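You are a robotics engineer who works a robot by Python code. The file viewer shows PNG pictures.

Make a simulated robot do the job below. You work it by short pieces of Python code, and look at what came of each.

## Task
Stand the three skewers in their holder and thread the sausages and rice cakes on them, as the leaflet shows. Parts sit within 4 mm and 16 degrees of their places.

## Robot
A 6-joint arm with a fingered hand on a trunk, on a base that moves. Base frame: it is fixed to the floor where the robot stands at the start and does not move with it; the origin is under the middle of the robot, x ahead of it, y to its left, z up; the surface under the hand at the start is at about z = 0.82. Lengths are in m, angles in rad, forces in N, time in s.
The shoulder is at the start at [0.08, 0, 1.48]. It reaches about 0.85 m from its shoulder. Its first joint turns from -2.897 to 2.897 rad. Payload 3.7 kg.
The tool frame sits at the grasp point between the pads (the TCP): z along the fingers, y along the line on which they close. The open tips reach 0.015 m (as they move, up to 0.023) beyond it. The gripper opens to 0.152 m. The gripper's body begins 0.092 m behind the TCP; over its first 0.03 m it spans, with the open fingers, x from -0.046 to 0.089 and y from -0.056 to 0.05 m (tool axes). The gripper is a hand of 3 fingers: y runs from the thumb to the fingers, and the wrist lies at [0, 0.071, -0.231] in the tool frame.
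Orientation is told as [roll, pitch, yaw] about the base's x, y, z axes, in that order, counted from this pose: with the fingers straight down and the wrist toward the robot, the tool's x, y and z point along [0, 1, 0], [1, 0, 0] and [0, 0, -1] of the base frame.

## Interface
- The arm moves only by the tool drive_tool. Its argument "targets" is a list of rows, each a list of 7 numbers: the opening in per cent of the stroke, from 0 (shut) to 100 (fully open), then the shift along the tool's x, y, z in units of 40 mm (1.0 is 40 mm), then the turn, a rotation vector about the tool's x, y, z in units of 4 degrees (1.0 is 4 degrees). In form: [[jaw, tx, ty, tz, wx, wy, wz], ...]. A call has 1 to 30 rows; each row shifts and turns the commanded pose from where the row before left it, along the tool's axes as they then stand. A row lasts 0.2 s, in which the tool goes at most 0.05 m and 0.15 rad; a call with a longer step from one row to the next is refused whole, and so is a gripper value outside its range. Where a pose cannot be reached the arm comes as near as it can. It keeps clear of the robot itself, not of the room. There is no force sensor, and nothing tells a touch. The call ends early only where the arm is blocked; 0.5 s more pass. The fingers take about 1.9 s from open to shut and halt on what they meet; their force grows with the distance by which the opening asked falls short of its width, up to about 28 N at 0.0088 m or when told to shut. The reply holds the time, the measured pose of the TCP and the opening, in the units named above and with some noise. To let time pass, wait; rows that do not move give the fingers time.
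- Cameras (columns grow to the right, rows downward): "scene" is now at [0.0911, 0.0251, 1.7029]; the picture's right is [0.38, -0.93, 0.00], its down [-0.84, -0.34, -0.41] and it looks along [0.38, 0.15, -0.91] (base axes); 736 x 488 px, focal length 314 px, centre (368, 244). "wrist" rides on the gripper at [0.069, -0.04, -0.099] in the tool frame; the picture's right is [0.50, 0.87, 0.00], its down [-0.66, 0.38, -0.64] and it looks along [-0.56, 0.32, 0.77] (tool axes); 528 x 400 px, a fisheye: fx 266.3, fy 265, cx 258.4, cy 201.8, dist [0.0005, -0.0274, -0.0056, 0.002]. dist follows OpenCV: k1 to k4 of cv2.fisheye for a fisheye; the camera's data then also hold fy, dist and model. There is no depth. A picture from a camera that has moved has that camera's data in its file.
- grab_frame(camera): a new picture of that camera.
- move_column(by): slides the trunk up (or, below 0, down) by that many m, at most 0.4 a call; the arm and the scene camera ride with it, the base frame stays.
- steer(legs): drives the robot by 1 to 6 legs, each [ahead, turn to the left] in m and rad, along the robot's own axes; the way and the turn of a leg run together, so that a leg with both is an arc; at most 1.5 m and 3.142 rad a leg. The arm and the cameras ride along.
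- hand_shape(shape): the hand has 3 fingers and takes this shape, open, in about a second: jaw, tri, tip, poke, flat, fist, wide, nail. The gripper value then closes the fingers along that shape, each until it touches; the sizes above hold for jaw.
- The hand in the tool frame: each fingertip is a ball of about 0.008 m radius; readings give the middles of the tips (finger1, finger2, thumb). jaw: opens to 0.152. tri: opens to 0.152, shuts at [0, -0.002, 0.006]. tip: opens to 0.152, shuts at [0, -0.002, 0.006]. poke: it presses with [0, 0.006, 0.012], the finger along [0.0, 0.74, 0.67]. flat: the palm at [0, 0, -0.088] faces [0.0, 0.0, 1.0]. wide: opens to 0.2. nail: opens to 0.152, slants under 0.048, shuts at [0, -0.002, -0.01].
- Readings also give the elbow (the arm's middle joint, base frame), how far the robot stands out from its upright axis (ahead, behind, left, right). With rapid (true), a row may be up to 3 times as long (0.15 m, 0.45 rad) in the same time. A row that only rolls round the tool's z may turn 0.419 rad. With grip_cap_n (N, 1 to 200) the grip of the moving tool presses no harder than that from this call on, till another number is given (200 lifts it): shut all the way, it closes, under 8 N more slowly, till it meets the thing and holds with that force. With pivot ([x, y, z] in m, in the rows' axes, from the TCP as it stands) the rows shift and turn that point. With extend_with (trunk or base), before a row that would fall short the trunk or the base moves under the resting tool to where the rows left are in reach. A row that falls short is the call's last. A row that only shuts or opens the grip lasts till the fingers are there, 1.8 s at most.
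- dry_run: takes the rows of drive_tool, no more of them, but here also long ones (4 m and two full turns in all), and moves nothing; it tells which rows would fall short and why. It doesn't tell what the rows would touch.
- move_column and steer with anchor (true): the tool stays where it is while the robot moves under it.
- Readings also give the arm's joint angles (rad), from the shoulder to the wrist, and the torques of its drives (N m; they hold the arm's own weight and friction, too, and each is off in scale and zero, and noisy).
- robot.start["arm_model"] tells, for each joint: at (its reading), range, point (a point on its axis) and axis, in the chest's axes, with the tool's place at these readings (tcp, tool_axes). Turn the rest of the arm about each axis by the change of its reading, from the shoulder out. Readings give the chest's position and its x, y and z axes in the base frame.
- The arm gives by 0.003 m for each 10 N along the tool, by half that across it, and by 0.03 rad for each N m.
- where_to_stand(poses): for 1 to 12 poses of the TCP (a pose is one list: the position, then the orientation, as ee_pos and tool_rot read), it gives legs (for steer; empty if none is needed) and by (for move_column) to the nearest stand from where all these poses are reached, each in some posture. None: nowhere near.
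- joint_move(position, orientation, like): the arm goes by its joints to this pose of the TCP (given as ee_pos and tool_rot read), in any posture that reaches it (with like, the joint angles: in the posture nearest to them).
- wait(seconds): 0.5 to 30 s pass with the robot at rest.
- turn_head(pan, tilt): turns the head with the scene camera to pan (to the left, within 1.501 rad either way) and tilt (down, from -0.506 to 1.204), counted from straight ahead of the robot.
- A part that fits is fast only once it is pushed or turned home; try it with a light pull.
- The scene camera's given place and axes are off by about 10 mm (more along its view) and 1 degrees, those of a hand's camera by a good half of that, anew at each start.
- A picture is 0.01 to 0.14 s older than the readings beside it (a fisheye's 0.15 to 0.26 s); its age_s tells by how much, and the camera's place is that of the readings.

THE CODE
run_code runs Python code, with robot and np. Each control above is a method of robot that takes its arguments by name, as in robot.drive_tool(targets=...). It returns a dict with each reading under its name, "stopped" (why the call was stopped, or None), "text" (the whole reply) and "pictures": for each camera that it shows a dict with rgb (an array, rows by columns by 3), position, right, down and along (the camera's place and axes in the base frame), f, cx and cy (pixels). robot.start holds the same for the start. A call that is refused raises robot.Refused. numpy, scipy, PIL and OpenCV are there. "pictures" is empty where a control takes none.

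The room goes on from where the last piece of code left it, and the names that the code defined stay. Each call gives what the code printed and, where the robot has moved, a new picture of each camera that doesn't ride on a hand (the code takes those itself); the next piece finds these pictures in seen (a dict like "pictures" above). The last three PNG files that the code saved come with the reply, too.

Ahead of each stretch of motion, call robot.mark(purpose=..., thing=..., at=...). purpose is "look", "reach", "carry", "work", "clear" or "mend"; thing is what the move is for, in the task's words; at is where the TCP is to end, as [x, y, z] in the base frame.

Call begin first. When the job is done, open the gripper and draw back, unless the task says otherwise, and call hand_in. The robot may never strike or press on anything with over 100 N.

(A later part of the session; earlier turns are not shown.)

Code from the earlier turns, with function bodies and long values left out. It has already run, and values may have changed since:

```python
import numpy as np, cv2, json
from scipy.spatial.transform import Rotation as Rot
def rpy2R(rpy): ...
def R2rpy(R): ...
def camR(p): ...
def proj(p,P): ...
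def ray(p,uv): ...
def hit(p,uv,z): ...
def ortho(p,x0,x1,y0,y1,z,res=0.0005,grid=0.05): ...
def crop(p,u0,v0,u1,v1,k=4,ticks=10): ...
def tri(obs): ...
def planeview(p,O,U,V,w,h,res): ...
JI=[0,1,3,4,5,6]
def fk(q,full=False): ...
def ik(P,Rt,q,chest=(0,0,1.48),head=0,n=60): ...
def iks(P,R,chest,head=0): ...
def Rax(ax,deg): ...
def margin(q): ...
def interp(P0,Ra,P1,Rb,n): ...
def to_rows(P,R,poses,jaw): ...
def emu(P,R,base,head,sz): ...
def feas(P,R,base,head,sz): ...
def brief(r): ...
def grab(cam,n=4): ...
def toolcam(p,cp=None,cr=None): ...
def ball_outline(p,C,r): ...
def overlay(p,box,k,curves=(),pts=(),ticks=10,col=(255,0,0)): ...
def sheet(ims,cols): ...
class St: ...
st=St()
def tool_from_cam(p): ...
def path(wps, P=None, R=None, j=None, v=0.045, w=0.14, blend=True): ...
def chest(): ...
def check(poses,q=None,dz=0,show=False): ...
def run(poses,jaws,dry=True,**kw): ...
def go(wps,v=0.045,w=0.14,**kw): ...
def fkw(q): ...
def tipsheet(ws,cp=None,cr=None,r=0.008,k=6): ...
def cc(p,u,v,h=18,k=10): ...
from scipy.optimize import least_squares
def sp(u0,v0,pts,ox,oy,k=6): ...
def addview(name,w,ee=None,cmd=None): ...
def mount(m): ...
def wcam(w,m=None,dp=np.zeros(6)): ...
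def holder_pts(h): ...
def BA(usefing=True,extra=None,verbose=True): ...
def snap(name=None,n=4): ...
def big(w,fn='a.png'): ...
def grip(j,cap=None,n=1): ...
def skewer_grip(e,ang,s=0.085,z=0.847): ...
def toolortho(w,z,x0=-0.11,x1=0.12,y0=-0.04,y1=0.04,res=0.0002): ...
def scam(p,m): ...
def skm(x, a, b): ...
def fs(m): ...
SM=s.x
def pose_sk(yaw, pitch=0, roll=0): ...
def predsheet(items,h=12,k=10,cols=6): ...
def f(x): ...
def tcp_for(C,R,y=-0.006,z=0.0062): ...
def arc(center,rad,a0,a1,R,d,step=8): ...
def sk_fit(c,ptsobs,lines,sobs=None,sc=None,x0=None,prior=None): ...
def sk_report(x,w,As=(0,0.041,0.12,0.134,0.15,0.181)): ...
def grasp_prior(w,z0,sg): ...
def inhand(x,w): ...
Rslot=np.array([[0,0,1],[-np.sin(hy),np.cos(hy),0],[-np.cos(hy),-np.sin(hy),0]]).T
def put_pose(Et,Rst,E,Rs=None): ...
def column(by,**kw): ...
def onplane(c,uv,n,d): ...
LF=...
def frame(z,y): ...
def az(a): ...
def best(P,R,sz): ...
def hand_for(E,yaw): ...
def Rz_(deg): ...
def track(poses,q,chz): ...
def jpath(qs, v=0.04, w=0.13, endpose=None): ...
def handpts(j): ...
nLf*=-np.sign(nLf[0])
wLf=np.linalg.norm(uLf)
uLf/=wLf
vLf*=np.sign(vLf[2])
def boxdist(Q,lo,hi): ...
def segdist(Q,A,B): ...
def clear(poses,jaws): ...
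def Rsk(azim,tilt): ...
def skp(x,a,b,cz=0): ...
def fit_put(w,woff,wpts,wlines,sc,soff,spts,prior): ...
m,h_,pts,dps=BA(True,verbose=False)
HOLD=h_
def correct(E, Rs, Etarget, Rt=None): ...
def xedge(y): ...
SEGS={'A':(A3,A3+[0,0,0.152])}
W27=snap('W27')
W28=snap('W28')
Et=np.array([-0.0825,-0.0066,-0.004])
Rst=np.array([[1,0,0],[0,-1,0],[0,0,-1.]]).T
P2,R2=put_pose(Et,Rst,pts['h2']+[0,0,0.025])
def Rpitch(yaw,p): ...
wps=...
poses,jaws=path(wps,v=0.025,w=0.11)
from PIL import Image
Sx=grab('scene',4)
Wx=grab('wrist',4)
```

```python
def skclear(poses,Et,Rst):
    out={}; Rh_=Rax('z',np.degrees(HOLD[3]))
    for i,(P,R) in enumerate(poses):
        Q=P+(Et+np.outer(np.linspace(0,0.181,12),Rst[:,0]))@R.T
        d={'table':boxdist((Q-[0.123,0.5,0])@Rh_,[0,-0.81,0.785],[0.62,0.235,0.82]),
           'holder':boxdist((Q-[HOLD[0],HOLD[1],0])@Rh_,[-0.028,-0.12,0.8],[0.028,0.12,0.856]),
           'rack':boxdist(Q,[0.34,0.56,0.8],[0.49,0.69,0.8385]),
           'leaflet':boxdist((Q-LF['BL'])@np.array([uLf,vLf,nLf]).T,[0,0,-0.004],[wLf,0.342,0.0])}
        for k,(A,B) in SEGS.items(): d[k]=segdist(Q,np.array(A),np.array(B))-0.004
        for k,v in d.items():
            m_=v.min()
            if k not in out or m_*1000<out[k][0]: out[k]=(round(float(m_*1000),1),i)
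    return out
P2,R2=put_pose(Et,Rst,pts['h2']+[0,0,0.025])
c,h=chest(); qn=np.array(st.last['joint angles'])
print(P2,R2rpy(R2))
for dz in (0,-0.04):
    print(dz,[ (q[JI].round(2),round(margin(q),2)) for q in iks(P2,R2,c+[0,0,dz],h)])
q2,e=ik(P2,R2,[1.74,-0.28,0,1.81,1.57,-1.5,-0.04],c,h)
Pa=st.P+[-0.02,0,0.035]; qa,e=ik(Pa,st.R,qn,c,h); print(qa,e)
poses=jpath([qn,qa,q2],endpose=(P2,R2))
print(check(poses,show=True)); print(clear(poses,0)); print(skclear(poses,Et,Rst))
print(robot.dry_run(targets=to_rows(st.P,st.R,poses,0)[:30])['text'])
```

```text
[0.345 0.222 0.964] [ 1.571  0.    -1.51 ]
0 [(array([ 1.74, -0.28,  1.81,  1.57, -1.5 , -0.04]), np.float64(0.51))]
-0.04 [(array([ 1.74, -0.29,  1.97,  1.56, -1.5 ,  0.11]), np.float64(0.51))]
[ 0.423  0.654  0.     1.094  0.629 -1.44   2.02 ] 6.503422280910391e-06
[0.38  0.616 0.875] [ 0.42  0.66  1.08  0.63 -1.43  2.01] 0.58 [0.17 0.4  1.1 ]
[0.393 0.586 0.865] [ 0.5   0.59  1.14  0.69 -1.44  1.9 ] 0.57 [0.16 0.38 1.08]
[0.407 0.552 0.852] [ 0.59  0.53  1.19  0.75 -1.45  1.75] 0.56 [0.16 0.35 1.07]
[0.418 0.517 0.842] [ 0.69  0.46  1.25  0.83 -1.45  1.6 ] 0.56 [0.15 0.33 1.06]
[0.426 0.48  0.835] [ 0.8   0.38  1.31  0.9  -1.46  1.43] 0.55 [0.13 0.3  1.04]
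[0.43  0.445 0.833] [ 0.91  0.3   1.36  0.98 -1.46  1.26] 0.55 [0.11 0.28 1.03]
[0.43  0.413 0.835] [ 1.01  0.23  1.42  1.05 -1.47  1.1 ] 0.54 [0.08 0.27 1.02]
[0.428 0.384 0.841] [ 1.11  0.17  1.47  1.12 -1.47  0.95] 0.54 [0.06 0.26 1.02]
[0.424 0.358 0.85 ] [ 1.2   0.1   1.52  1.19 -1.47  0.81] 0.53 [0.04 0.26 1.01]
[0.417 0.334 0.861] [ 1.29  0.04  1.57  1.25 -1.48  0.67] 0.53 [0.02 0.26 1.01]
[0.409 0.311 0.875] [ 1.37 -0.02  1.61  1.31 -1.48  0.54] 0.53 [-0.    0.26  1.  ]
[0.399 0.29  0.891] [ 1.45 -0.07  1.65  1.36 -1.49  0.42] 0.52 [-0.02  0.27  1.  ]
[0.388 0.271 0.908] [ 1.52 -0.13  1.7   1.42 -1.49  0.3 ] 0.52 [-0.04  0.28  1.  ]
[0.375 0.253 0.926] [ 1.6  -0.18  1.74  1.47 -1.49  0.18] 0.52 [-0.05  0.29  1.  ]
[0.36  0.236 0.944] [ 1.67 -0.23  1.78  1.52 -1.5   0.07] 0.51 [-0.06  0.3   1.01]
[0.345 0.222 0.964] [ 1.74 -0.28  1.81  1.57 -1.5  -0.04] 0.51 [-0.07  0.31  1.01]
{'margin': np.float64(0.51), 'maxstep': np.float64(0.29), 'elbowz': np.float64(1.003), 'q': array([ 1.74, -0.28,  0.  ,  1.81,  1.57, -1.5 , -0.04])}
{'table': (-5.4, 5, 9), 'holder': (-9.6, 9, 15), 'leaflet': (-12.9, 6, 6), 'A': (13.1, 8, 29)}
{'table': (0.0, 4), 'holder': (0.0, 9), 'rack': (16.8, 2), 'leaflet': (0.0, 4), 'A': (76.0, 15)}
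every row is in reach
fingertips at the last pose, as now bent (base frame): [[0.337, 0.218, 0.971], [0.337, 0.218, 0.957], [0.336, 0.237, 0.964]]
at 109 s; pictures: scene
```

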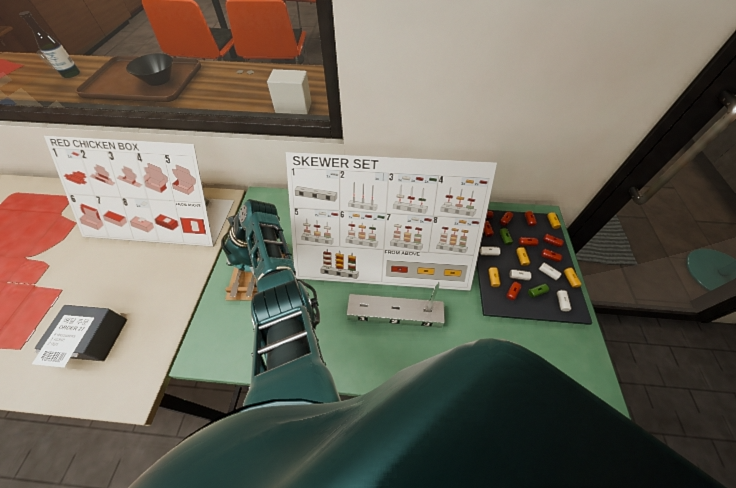

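```python
from scipy.optimize import minimize
from scipy.interpolate import CubicSpline
Rh_=Rax('z',np.degrees(HOLD[3])); RL_=np.array([uLf,vLf,nLf]).T
def dists(Q):
    d=[boxdist((Q-[0.123,0.5,0])@Rh_,[0,-0.81,0.785],[0.62,0.235,0.82]),
       boxdist((Q-[HOLD[0],HOLD[1],0])@Rh_,[-0.028,-0.12,0.8],[0.028,0.12,0.856]),
       boxdist(Q,[0.30,0.56,0.8],[0.49,0.69,0.842]),
       boxdist((Q-LF['BL'])@RL_,[0,0,-0.1],[wLf,0.342,0.0])]
    for k,(A,B) in SEGS.items(): d.append(segdist(Q,np.array(A),np.array(B))-0.004)
    return np.min(d,0)
def plan(qa,qb,body,nvia=2,want=0.035,n=24,init=None):
    # smooth joint path qa->qb that keeps 'body' (spheres in the tool frame) clear of the room
    ts=np.linspace(0,1,nvia+2); tt=np.linspace(0,1,n)
    def qs(x):
        V=np.zeros((nvia,7)); V[:,JI]=x.reshape(nvia,6); return CubicSpline(ts,np.vstack([qa,V,qb]),bc_type='natural')(tt)
    def cl(q):
        P,R=fkw(q); return (dists(P+body[:,:3]@R.T)-body[:,3]).min(),P
    c0,c1=cl(qa)[0],cl(qb)[0]
    lim=np.minimum(want,np.minimum(c0+tt*0.25,c1+(1-tt)*0.25))
    def f(x):
        Q=qs(x); cs=[cl(q) for q in Q]; d=np.array([a for a,b in cs]); Ps=np.array([b for a,b in cs])
        el=np.array([fk(q,True)[2][2] for q in Q])
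        return np.r_[np.diff(Q[:,JI],axis=0).ravel()*0.5,np.diff(Ps,axis=0).ravel()*3,np.maximum(0,lim-d)*60,np.maximum(0,0.085-el[:,0])*30,np.maximum(0,0.2-np.array([margin(q) for q in Q]))*3]
    x0=np.array([(qa+(qb-qa)*t)[JI] for t in ts[1:-1]]).ravel() if init is None else init
    s=least_squares(f,x0,max_nfev=40); Q=qs(s.x); print('cost',s.cost,'clear mm',np.round([cl(q)[0]*1000 for q in Q]))
    return Q
skb=np.c_[Et+np.outer(np.linspace(0,0.181,10),Rst[:,0]),np.full(10,0.006)]
body=np.vstack([handpts(0),skb])
Pa=st.P+[-0.005,0,0.02]; qa,e=ik(Pa,st.R,qn,c,h)
Pb=P2+[-0.0,0,0.01]; qb,e=ik(Pb,R2,q2,c,h)
import time; t0=time.time()
init=np.array([(qa+(qb-qa)*t+np.array([0,0,0,0.35,0,0,0]))[JI] for t in (1/3,2/3)]).ravel()
Q=plan(qa,qb,body,init=init); print(time.time()-t0)
poses=jpath([qn]+list(Q)+[q2],endpose=(P2,R2),v=0.035,w=0.11)
print(check(poses,show=True)); print(clear(poses,0)); print(skclear(poses,Et,Rst))
print(len(poses),robot.dry_run(targets=to_rows(st.P,st.R,poses,0)[:30])['text'])
```

```text
cost 0.12288389549406652 clear mm [ 6. 17. 29. 41. 40. 35. 35. 37. 37. 39. 42. 48. 52. 56. 54. 41. 35. 38. 50. 51. 46. 40. 35. 29.]
3.4225986003875732
[0.395 0.614 0.867] [ 0.45  0.68  0.99  0.67 -1.38  1.92] 0.62 [0.18 0.4  1.1 ]
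[0.402 0.606 0.88 ] [ 0.5   0.64  1.1   0.75 -1.44  1.84] 0.57 [0.17 0.38 1.09]
[0.407 0.597 0.894] [ 0.54  0.59  1.2   0.81 -1.49  1.76] 0.52 [0.17 0.37 1.08]
[0.41  0.587 0.908] [ 0.59  0.55  1.3   0.88 -1.53  1.68] 0.48 [0.16 0.36 1.07]
[0.413 0.575 0.923] [ 0.63  0.51  1.4   0.94 -1.58  1.6 ] 0.43 [0.16 0.34 1.07]
[0.414 0.561 0.937] [ 0.68  0.47  1.48  1.   -1.62  1.52] 0.39 [0.15 0.33 1.06]
[0.415 0.546 0.95 ] [ 0.73  0.43  1.56  1.06 -1.66  1.44] 0.35 [0.14 0.32 1.05]
[0.417 0.528 0.963] [ 0.79  0.39  1.63  1.11 -1.69  1.35] 0.32 [0.13 0.31 1.04]
[0.418 0.507 0.974] [ 0.86  0.35  1.7   1.16 -1.72  1.25] 0.29 [0.12 0.29 1.04]
[0.42  0.483 0.983] [ 0.93  0.31  1.75  1.21 -1.74  1.14] 0.27 [0.11 0.28 1.03]
[0.421 0.456 0.99 ] [ 1.01  0.27  1.79  1.25 -1.75  1.02] 0.25 [0.1  0.27 1.03]
[0.421 0.428 0.996] [ 1.1   0.22  1.82  1.3  -1.76  0.9 ] 0.25 [0.08 0.26 1.02]
[0.419 0.4   0.999] [ 1.19  0.17  1.84  1.34 -1.75  0.78] 0.26 [0.06 0.25 1.02]
[0.416 0.372 0.999] [ 1.27  0.11  1.85  1.37 -1.74  0.66] 0.27 [0.04 0.25 1.01]
[0.41  0.345 0.998] [ 1.35  0.05  1.86  1.41 -1.71  0.55] 0.3 [0.02 0.25 1.01]
[0.402 0.32  0.995] [ 1.43 -0.01  1.87  1.44 -1.68  0.44] 0.33 [0.   0.26 1.  ]
[0.393 0.296 0.992] [ 1.5  -0.07  1.87  1.47 -1.64  0.34] 0.37 [-0.02  0.27  1.  ]
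[0.382 0.274 0.987] [ 1.57 -0.13  1.86  1.5  -1.6   0.24] 0.4 [-0.04  0.28  1.  ]
[0.369 0.254 0.983] [ 1.63 -0.19  1.86  1.53 -1.57  0.15] 0.44 [-0.05  0.29  1.  ]
[0.355 0.234 0.977] [ 1.7  -0.24  1.86  1.55 -1.53  0.06] 0.48 [-0.07  0.3   1.01]
[0.345 0.222 0.964] [ 1.74 -0.28  1.81  1.57 -1.5  -0.04] 0.51 [-0.07  0.31  1.01]
{'margin': np.float64(0.25), 'maxstep': np.float64(0.2), 'elbowz': np.float64(1.003), 'q': array([ 1.74, -0.28,  0.  ,  1.81,  1.57, -1.5 , -0.04])}
{'table': (31.6, 0, 9), 'holder': (61.7, 20, 15), 'leaflet': (36.4, 5, 6), 'A': (36.5, 13, 29)}
{'table': (49.5, 0), 'holder': (25.3, 20), 'rack': (31.6, 0), 'leaflet': (46.3, 8), 'A': (76.0, 20)}
21 every row is in reach
fingertips at the last pose, as now bent (base frame): [[0.337, 0.218, 0.971], [0.337, 0.218, 0.957], [0.336, 0.237, 0.964]]
at 109 s; pictures: scene
```

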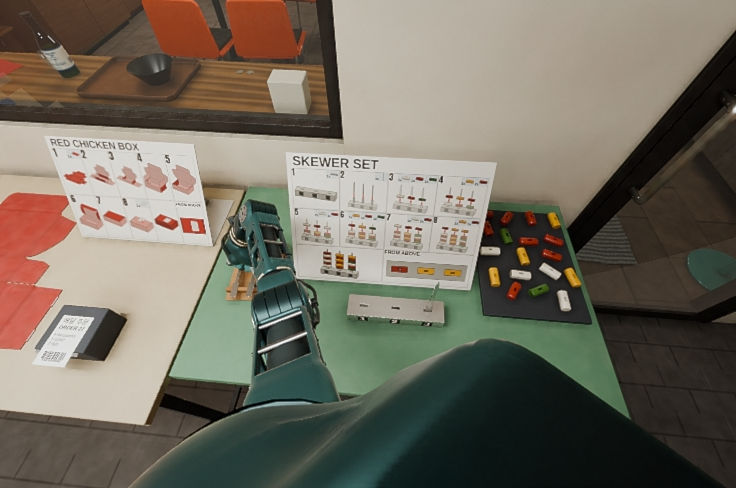

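```python
body=np.vstack([handpts(0),skb,[[0,0.071,-0.231,0.08]]])
Q=plan(qa,qb,body,init=init)
poses=jpath([qn]+list(Q)+[q2],endpose=(P2,R2),v=0.03,w=0.10)
print(check(poses)); cl_=clear(poses,0); print(cl_); print(skclear(poses,Et,Rst),len(poses))
assert min(v[0] for v in cl_.values())>25
robot.mark(purpose='carry',thing='second skewer',at=[float(x) for x in P2])
run(poses,0)
st.last=robot.wait(seconds=0.5)
W29=snap('W29'); S29=grab('scene',6)
Image.fromarray(W29['rgb']).resize((1056,800),Image.LANCZOS).save('w.png')
Image.fromarray(S29['rgb'][230:360,310:480]).resize((1190,910),Image.LANCZOS).save('s.png'); brief(st.last); print(st.last['fingertips'])
```

```text
cost 0.12473348743833632 clear mm [ 6. 17. 28. 41. 40. 35. 35. 36. 36. 36. 41. 48. 52. 56. 51. 41. 35. 35. 41. 50. 45. 40. 35. 29.]
{'margin': np.float64(0.2), 'maxstep': np.float64(0.19), 'elbowz': np.float64(1.003), 'q': array([ 1.74, -0.28,  0.  ,  1.81,  1.57, -1.5 , -0.04])}
{'table': (30.6, 0, 9), 'holder': (61.7, 21, 15), 'leaflet': (36.3, 5, 6), 'A': (48.1, 21, 4)}
{'table': (49.0, 0), 'holder': (25.3, 21), 'rack': (30.9, 0), 'leaflet': (44.8, 8), 'A': (76.0, 21)} 22
t 113.9 cmd [0.345, 0.2215, 0.9638] err mm [ 2.4 -0.1  0.5] rot [-0.005  0.    -0.001] gap 0.0054
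{'stopped': None, 'time': 114.4, 'ee_pos': [0.3468, 0.2234, 0.963], 'tool_rot': [1.566, -0.003, -1.513], 'finger_gap': 0.0054, 'joint angles': [1.737, -0.276, 0.0, 1.819, 1.567, -1.491, -0.028], 'robot x, y, heading': [-0.0742, 0.2068, 1.001], 'chest position': [-0.0717, 0.2043, 1.3462]}
[[0.0069, 0.004, -0.0107], [-0.007, 0.0035, -0.0096], [-0.0002, -0.0137, -0.0099]]
at 114 s; pictures: scene, w.png, s.png
```

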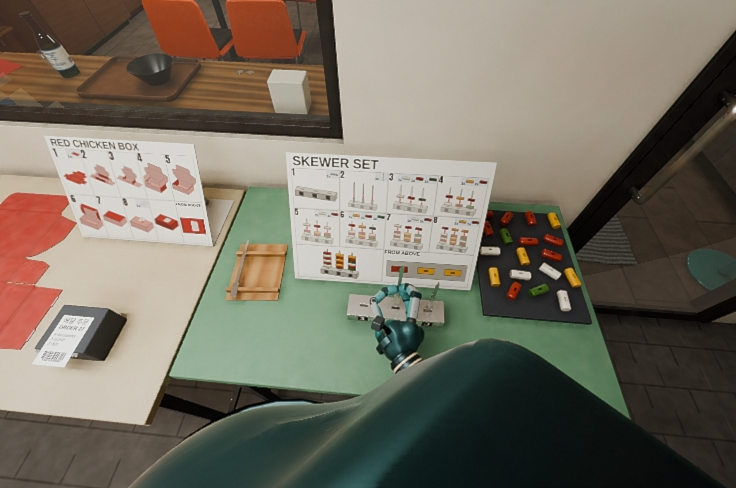

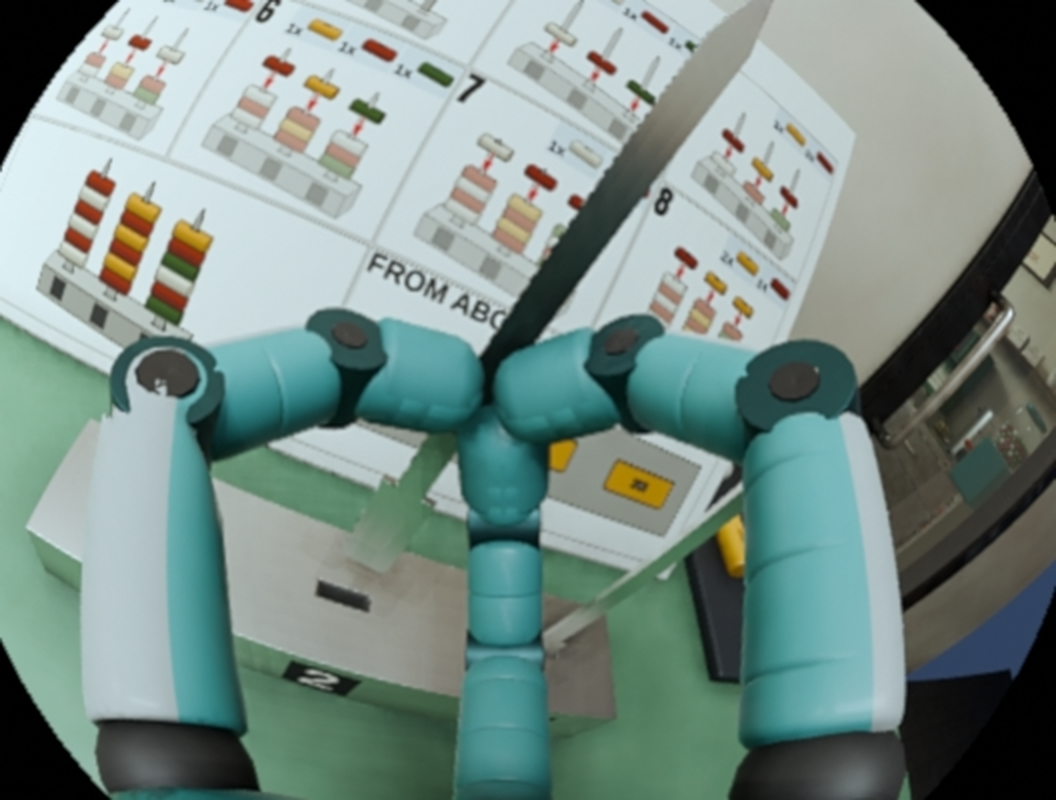

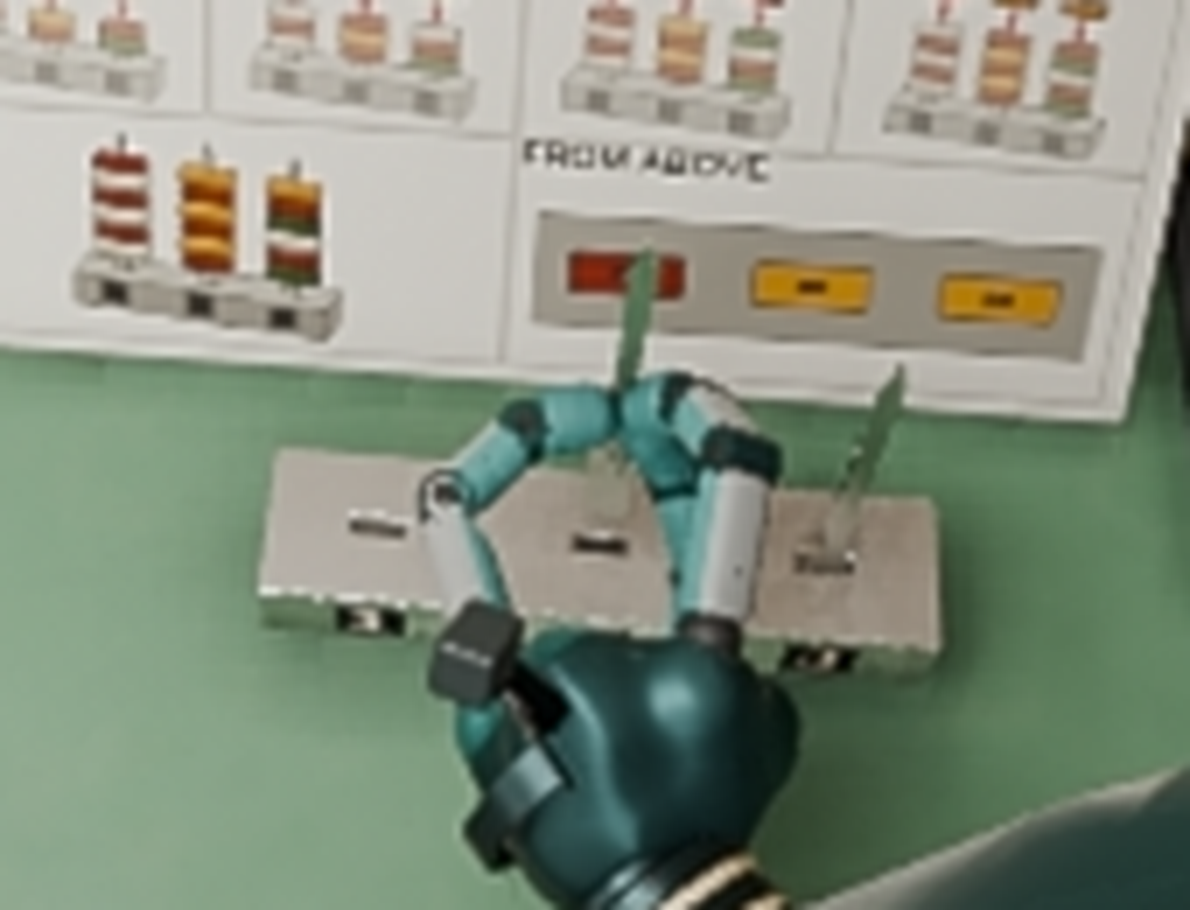

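```python
Rh_=Rax('z',np.degrees(HOLD[3]))
def slotpoly(cn,L=0.0217,Wd=0.008): return np.array([cn+Rh_@[a*Wd/2,b*L/2,0] for a,b in [(1,1),(1,-1),(-1,-1),(-1,1),(1,1)]])
def skpoly(x): return skp(x,[0,0,0.0415,0.0415,0.166,0.181,0.166,0.0415,0.0415,0],[0.0079,-0.0079,-0.0079,-0.0041,-0.0041,0,0.0041,0.0041,0.0079,0.0079])
W29=snap('W29',8); S29=grab('scene',8)
wc=wcam(W29); sc=scam(S29,SM)
x0=np.r_[W29['P']+W29['R']@Et,Rot.from_matrix(W29['R']@Rst).as_rotvec()]
print(x0)
a=crop(W29,145,225,235,315,10,5); b=overlay(W29,(145,225,235,315),10,[proj(wc,slotpoly(pts['h2'])),proj(wc,skpoly(x0))],ticks=5)
sheet([a,b],2).save('a.png')
a=crop(S29,380,260,420,315,16,5); b=overlay(S29,(380,260,420,315),16,[proj(sc,slotpoly(pts['h2'])),proj(sc,skpoly(x0))],ticks=5)
sheet([a,b],2).save('b.png')
crop(W29,230,0,400,190,5,10).save('c.png')
```

```text
[ 0.341  0.229  0.881  0.044 -1.566  0.048]
at 114 s; pictures: a.png, b.png, c.png
```

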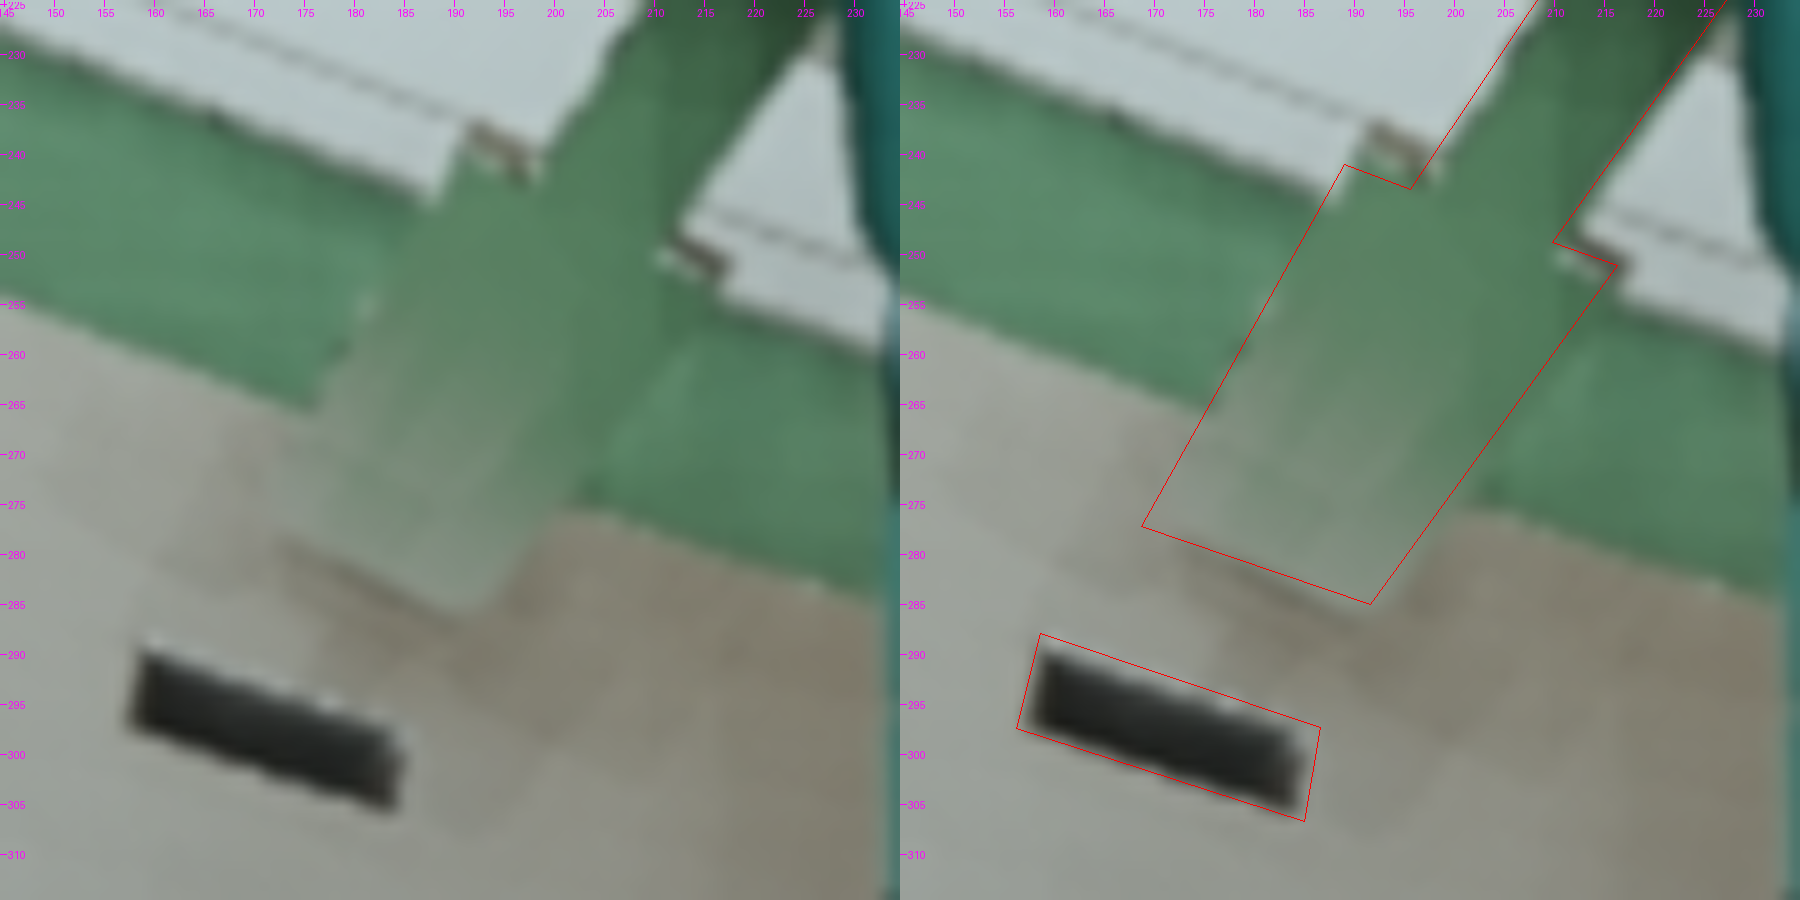

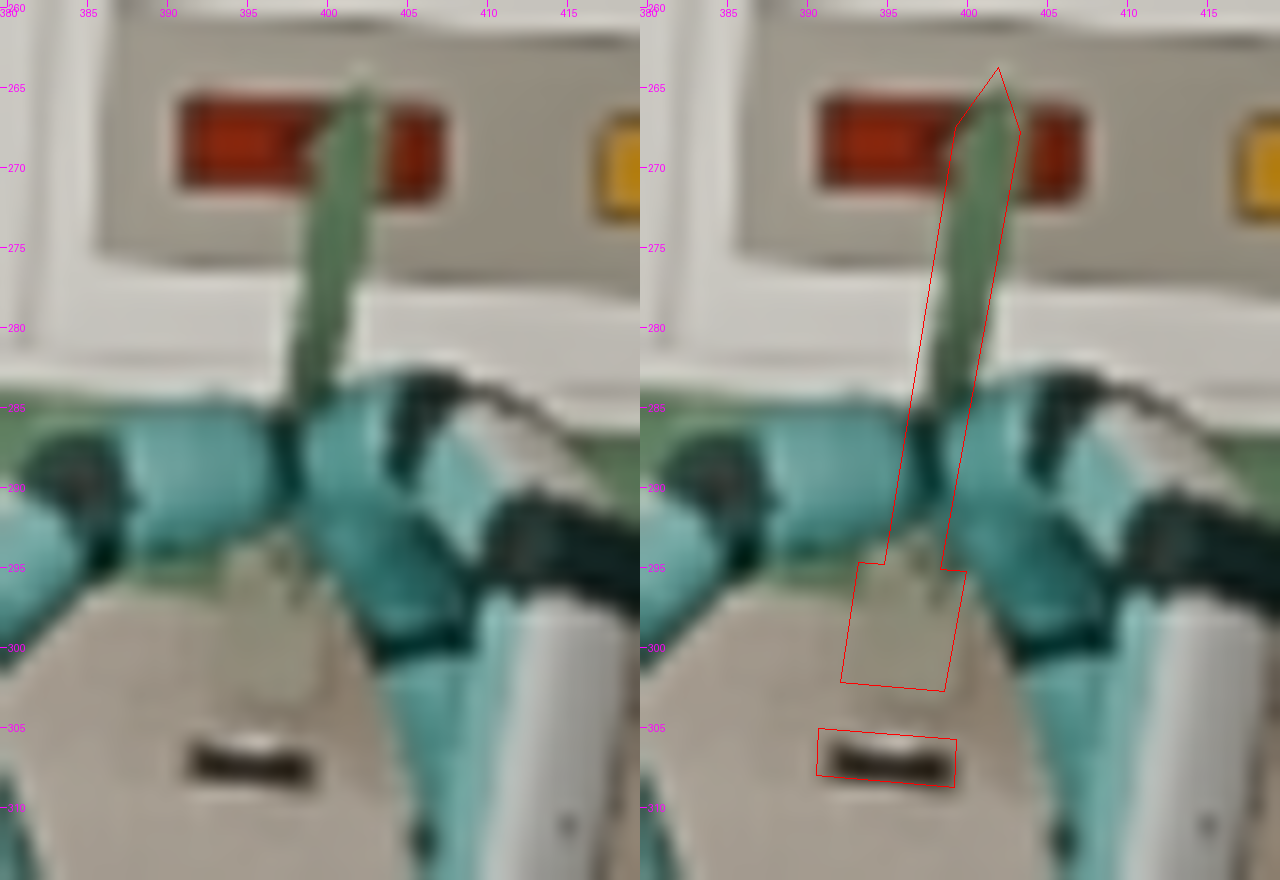

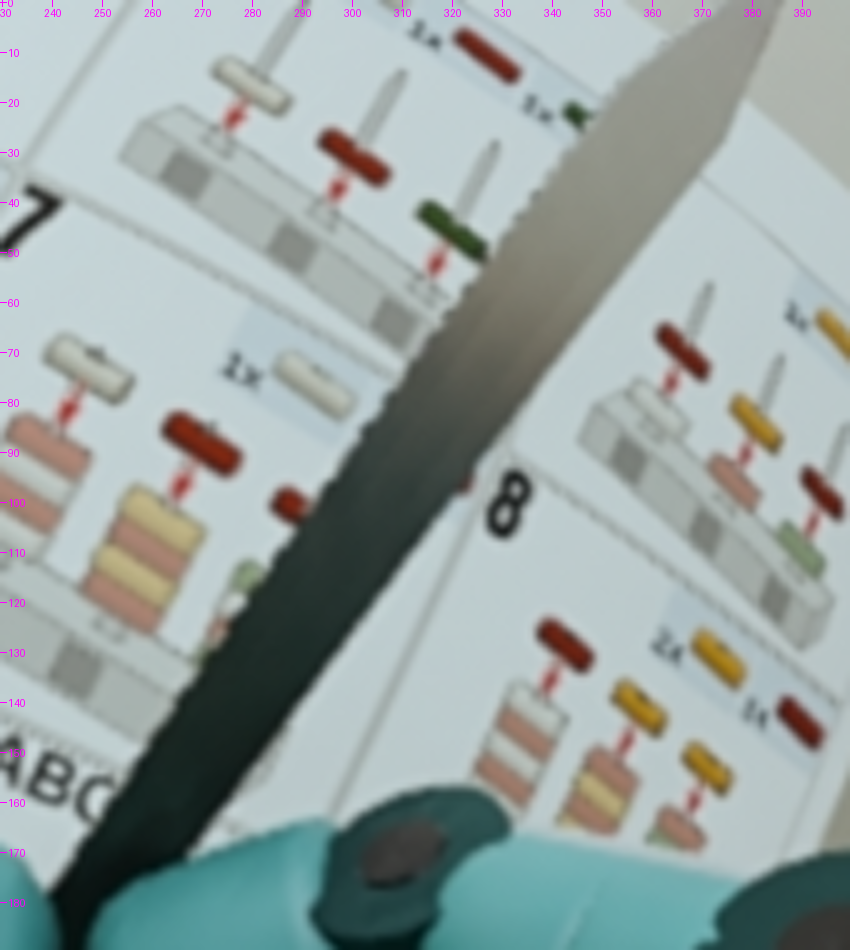

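```python
def fit_put2(w,woff,wpts,wlines,sc,soff,spts,zp=-0.0045,ag=0.0825):
    c=wcam(w)
    def f(x):
        r=[(proj(c,skp(x,a,b,cz))[0]+woff-uv)/sg for a,b,cz,uv,sg in wpts]
        for b,cz,uvs in wlines:
            A=skp(x,[0.0,0.18],[b,b],cz)-c['position']; n=np.cross(A[0],A[1]); n/=np.linalg.norm(n); r.append(ray(c,np.array(uvs)-woff)@n*266/1.0)
        r+=[(proj(sc,skp(x,a,0))[0]+soff-uv)/sg for a,uv,sg in spts]
        A=(skp(x,[0,0.181],[0,0])-w['P'])@w['R']; t=-A[0][0]/(A[1]-A[0])[0]; G=A[0]+t*(A[1]-A[0])
        r.append([(G[1]+0.0057)/0.0015,(G[2]-zp)/0.002,(t*0.181-ag)/0.003])
        return np.concatenate(r)
    s=least_squares(f,np.r_[w['P']+w['R']@Et,Rot.from_matrix(Rslot).as_rotvec()],x_scale=0.01); sd=np.sqrt(np.diag(np.linalg.inv(s.jac.T@s.jac)))
    Rs=Rot.from_rotvec(s.x[3:]).as_matrix(); print('res',s.fun.round(1)); print('end',s.x[:3].round(4).tolist(),'sd',sd[:3]*1000,'tilt deg',np.degrees(Rot.from_matrix(Rs@Rslot.T).as_rotvec()),'tool',((s.x[:3]-w['P'])@w['R']*1000).round(1))
    return s.x[:3],Rs
print(proj(wc,pts['h2']),proj(sc,pts['h2']),pts['h2'].round(4).tolist())
woff=np.array([171.3,297.6])-proj(wc,pts['h2']).ravel(); soff=np.array([395.2,307.0])-proj(sc,pts['h2']).ravel()
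E,Rs=fit_put2(W29,woff*0.5,[(0.0415,0.0079,0.001,(190.7,240),0.7),(0.0415,-0.0079,0.001,(216.8,253),0.7),(0,0,0.001,(181.5,282),1),(0.166,0.0041,0.001,(357,12),2),(0.166,-0.0041,0.001,(375,28),2)],
  [(0.0041,0,[(251,163),(282,118),(311,74),(338,36),(199,238)]),(-0.0041,0.001,[(267,171),(300,125),(330,85),(360,46),(213,246)])],sc,soff*0.5,[(0.181,(402,264),0.6),(0,(396,303.3),0.6)])
```

```text
[171.661 297.426] [394.931 306.874] [0.3406, 0.2279, 0.8563]
res [-0.4  0.2  1.1 -0.1 -0.9 -0.  -0.8  0.5 -0.  -0.   2.1  2.5  1.   0.5 -0.8 -1.  -1.6 -1.4 -0.9 -0.8  1.3 -0.4 -0.7 -1.5 -0.2 -0.2 -0.7]
end [0.3407, 0.2287, 0.8832] sd [0.641 0.299 0.482] tilt deg [ 0.171  0.175 -6.202] tool [-80.3  -6.5  -4.7]
at 114 s; pictures: none, as the robot has not moved
```

```python
Pn,Rn=correct(E,Rs,pts['h2']+[0,0,0.004],Rt=Rslot)
Rt_=(Rot.from_rotvec([0,0,np.radians(6.0)]).as_matrix()@Rs)
Pn,Rn=correct(E,Rs,pts['h2']+[0,0,0.004],Rt=Rt_)
poses,jaws=path([(Pn,Rn,0)],v=0.008); print(check(poses),clear(poses,0))
robot.mark(purpose='carry',thing='second skewer',at=[float(x) for x in Pn])
run(poses,jaws)
st.last=robot.wait(seconds=0.5); print(st.last['fingertips'])
W30=snap('W30',8); S30=grab('scene',8)
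Et2=(E-W29['P'])@W29['R']; Rst2=W29['R'].T@Rs
def putview(w,S,slot,Et,Rst,box=(145,225,235,315),sb=(380,270,420,315)):
    wc=wcam(w); sc=scam(S,SM); x0=np.r_[w['P']+w['R']@Et,Rot.from_matrix(w['R']@Rst).as_rotvec()]; print('pred end',x0[:3].round(4).tolist())
    sheet([crop(w,*box,10,5),overlay(w,box,10,[proj(wc,slotpoly(pts[slot])),proj(wc,skpoly(x0))],ticks=5)],2).save('a.png')
    sheet([crop(S,*sb,16,5),overlay(S,sb,16,[proj(sc,slotpoly(pts[slot])),proj(sc,skpoly(x0))],ticks=5)],2).save('b.png')
putview(W30,S30,'h2',Et2,Rst2)
```

```text
{'margin': np.float64(0.36), 'maxstep': np.float64(0.06), 'elbowz': np.float64(1.005), 'q': array([ 1.78, -0.2 ,  0.  ,  1.66,  1.56, -1.65, -0.11])} {'table': (64.3, 2, 29), 'holder': (38.8, 2, 15), 'leaflet': (104.6, 2, 9), 'A': (44.2, 2, 5)}
t 115.4 cmd [0.3457, 0.2212, 0.941] err mm [1.5 2.3 1.1] rot [-0.005 -0.002  0.   ] gap 0.0051
[[0.0069, 0.004, -0.0107], [-0.0059, 0.0044, -0.0102], [-0.0002, -0.0137, -0.0099]]
pred end [0.3408, 0.2274, 0.8609]
at 116 s; pictures: scene, a.png, b.png
```

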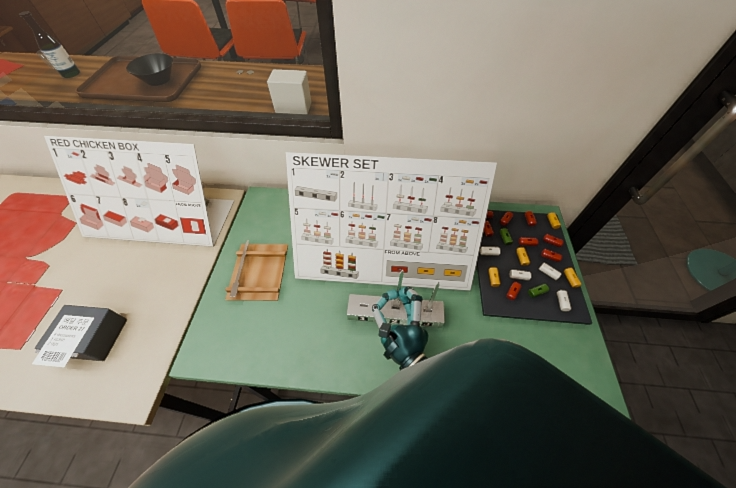

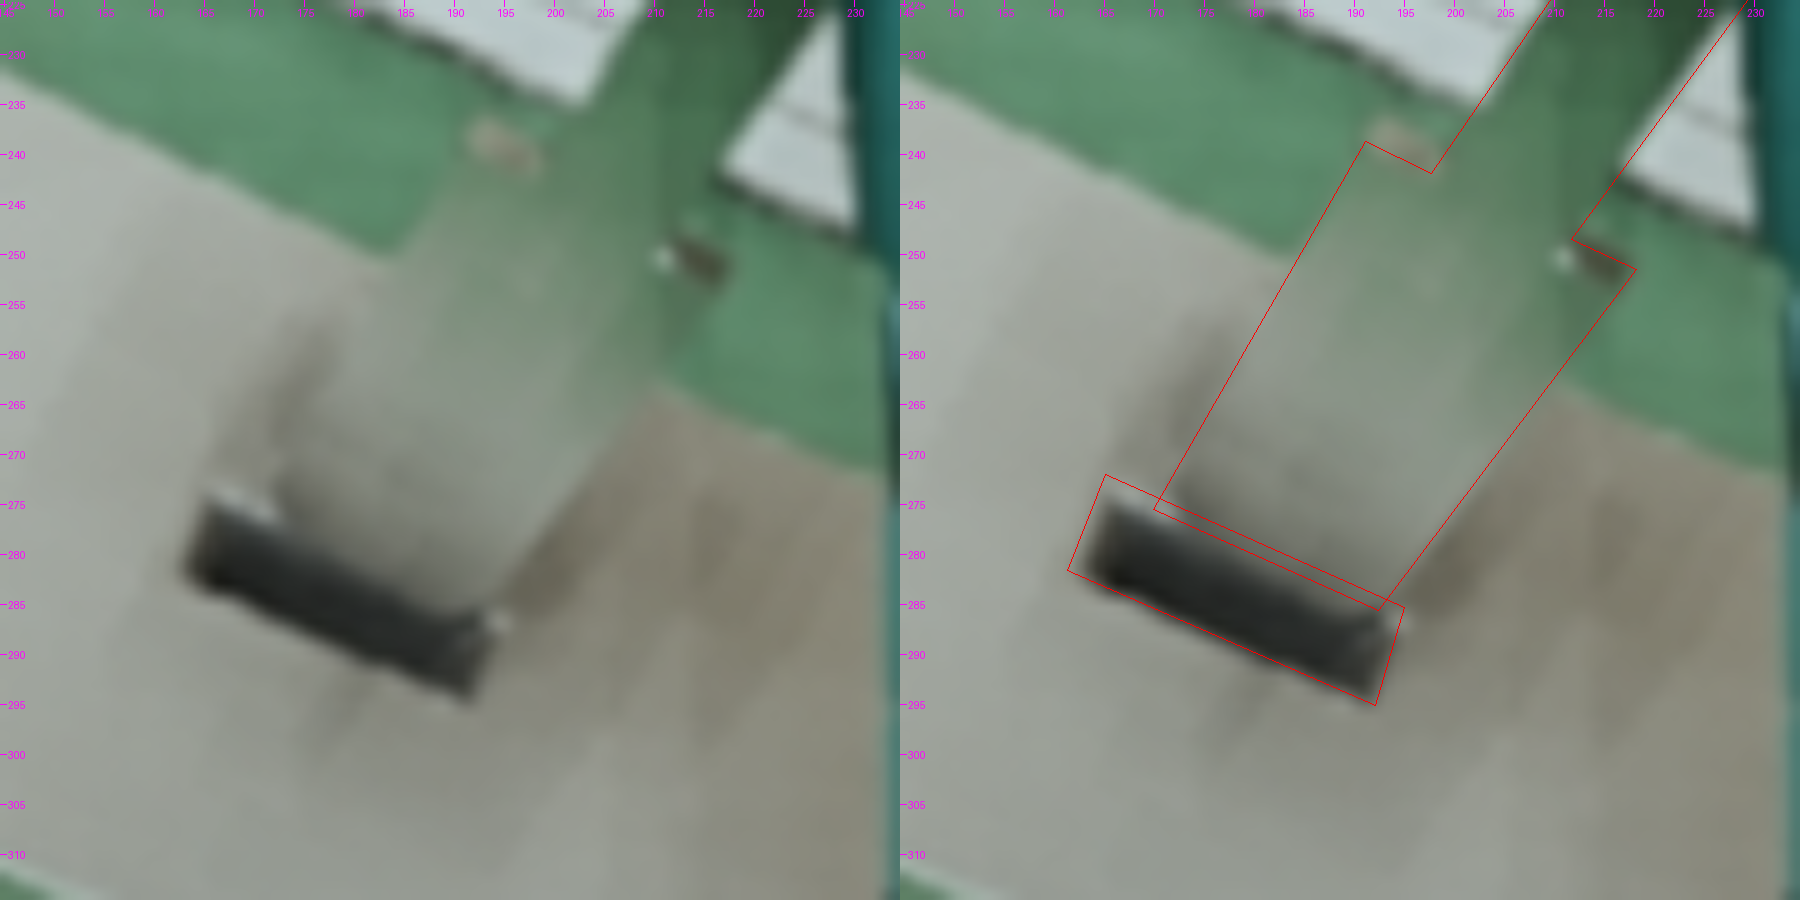

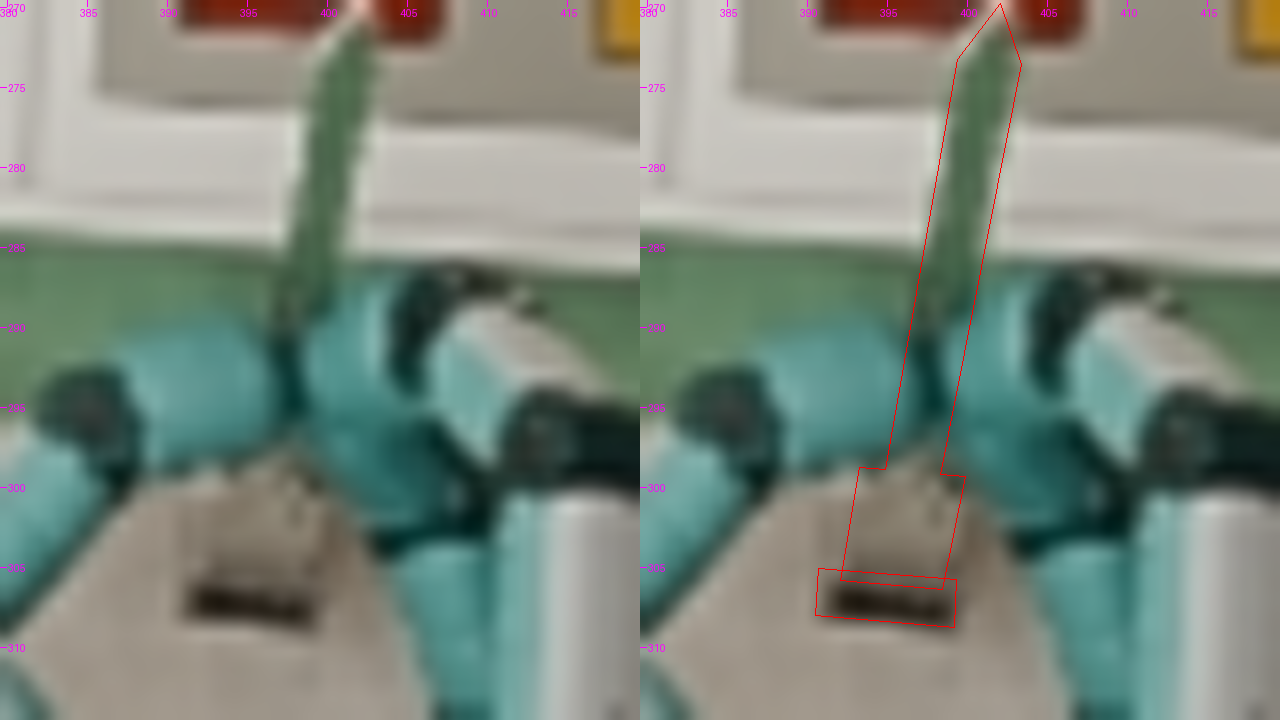

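```python
Pn=st.P+[0,0.0005,-0.024]
poses,jaws=path([(st.P+[0,0.0005,-0.003],None,0,0.003),(st.P+[0,0.0005,-0.011],None,0,0.003),(Pn,None,0,0.006)]); print(clear(poses,0))
robot.mark(purpose='carry',thing='second skewer',at=[float(x) for x in Pn])
run(poses,jaws)
st.last=robot.wait(seconds=0.5); print(st.last['fingertips'])
W31=snap('W31',8); S31=grab('scene',8)
putview(W31,S31,'h2',Et2,Rst2); big(W31,'c.png')
```

```text
{'table': (40.6, 5, 29), 'holder': (16.0, 5, 15), 'leaflet': (92.5, 5, 9), 'A': (44.6, 5, 5)}
t 117.6 cmd [0.3457, 0.2217, 0.917] err mm [ 1.2  0.5 -0.3] rot [-0.005 -0.     0.   ] gap 0.0004
[[0.0058, 0.003, -0.0085], [-0.0052, 0.0023, -0.0091], [-0.0004, -0.009, -0.0122]]
pred end [0.3408, 0.2275, 0.8367]
at 118 s; pictures: scene, a.png, b.png, c.png
```

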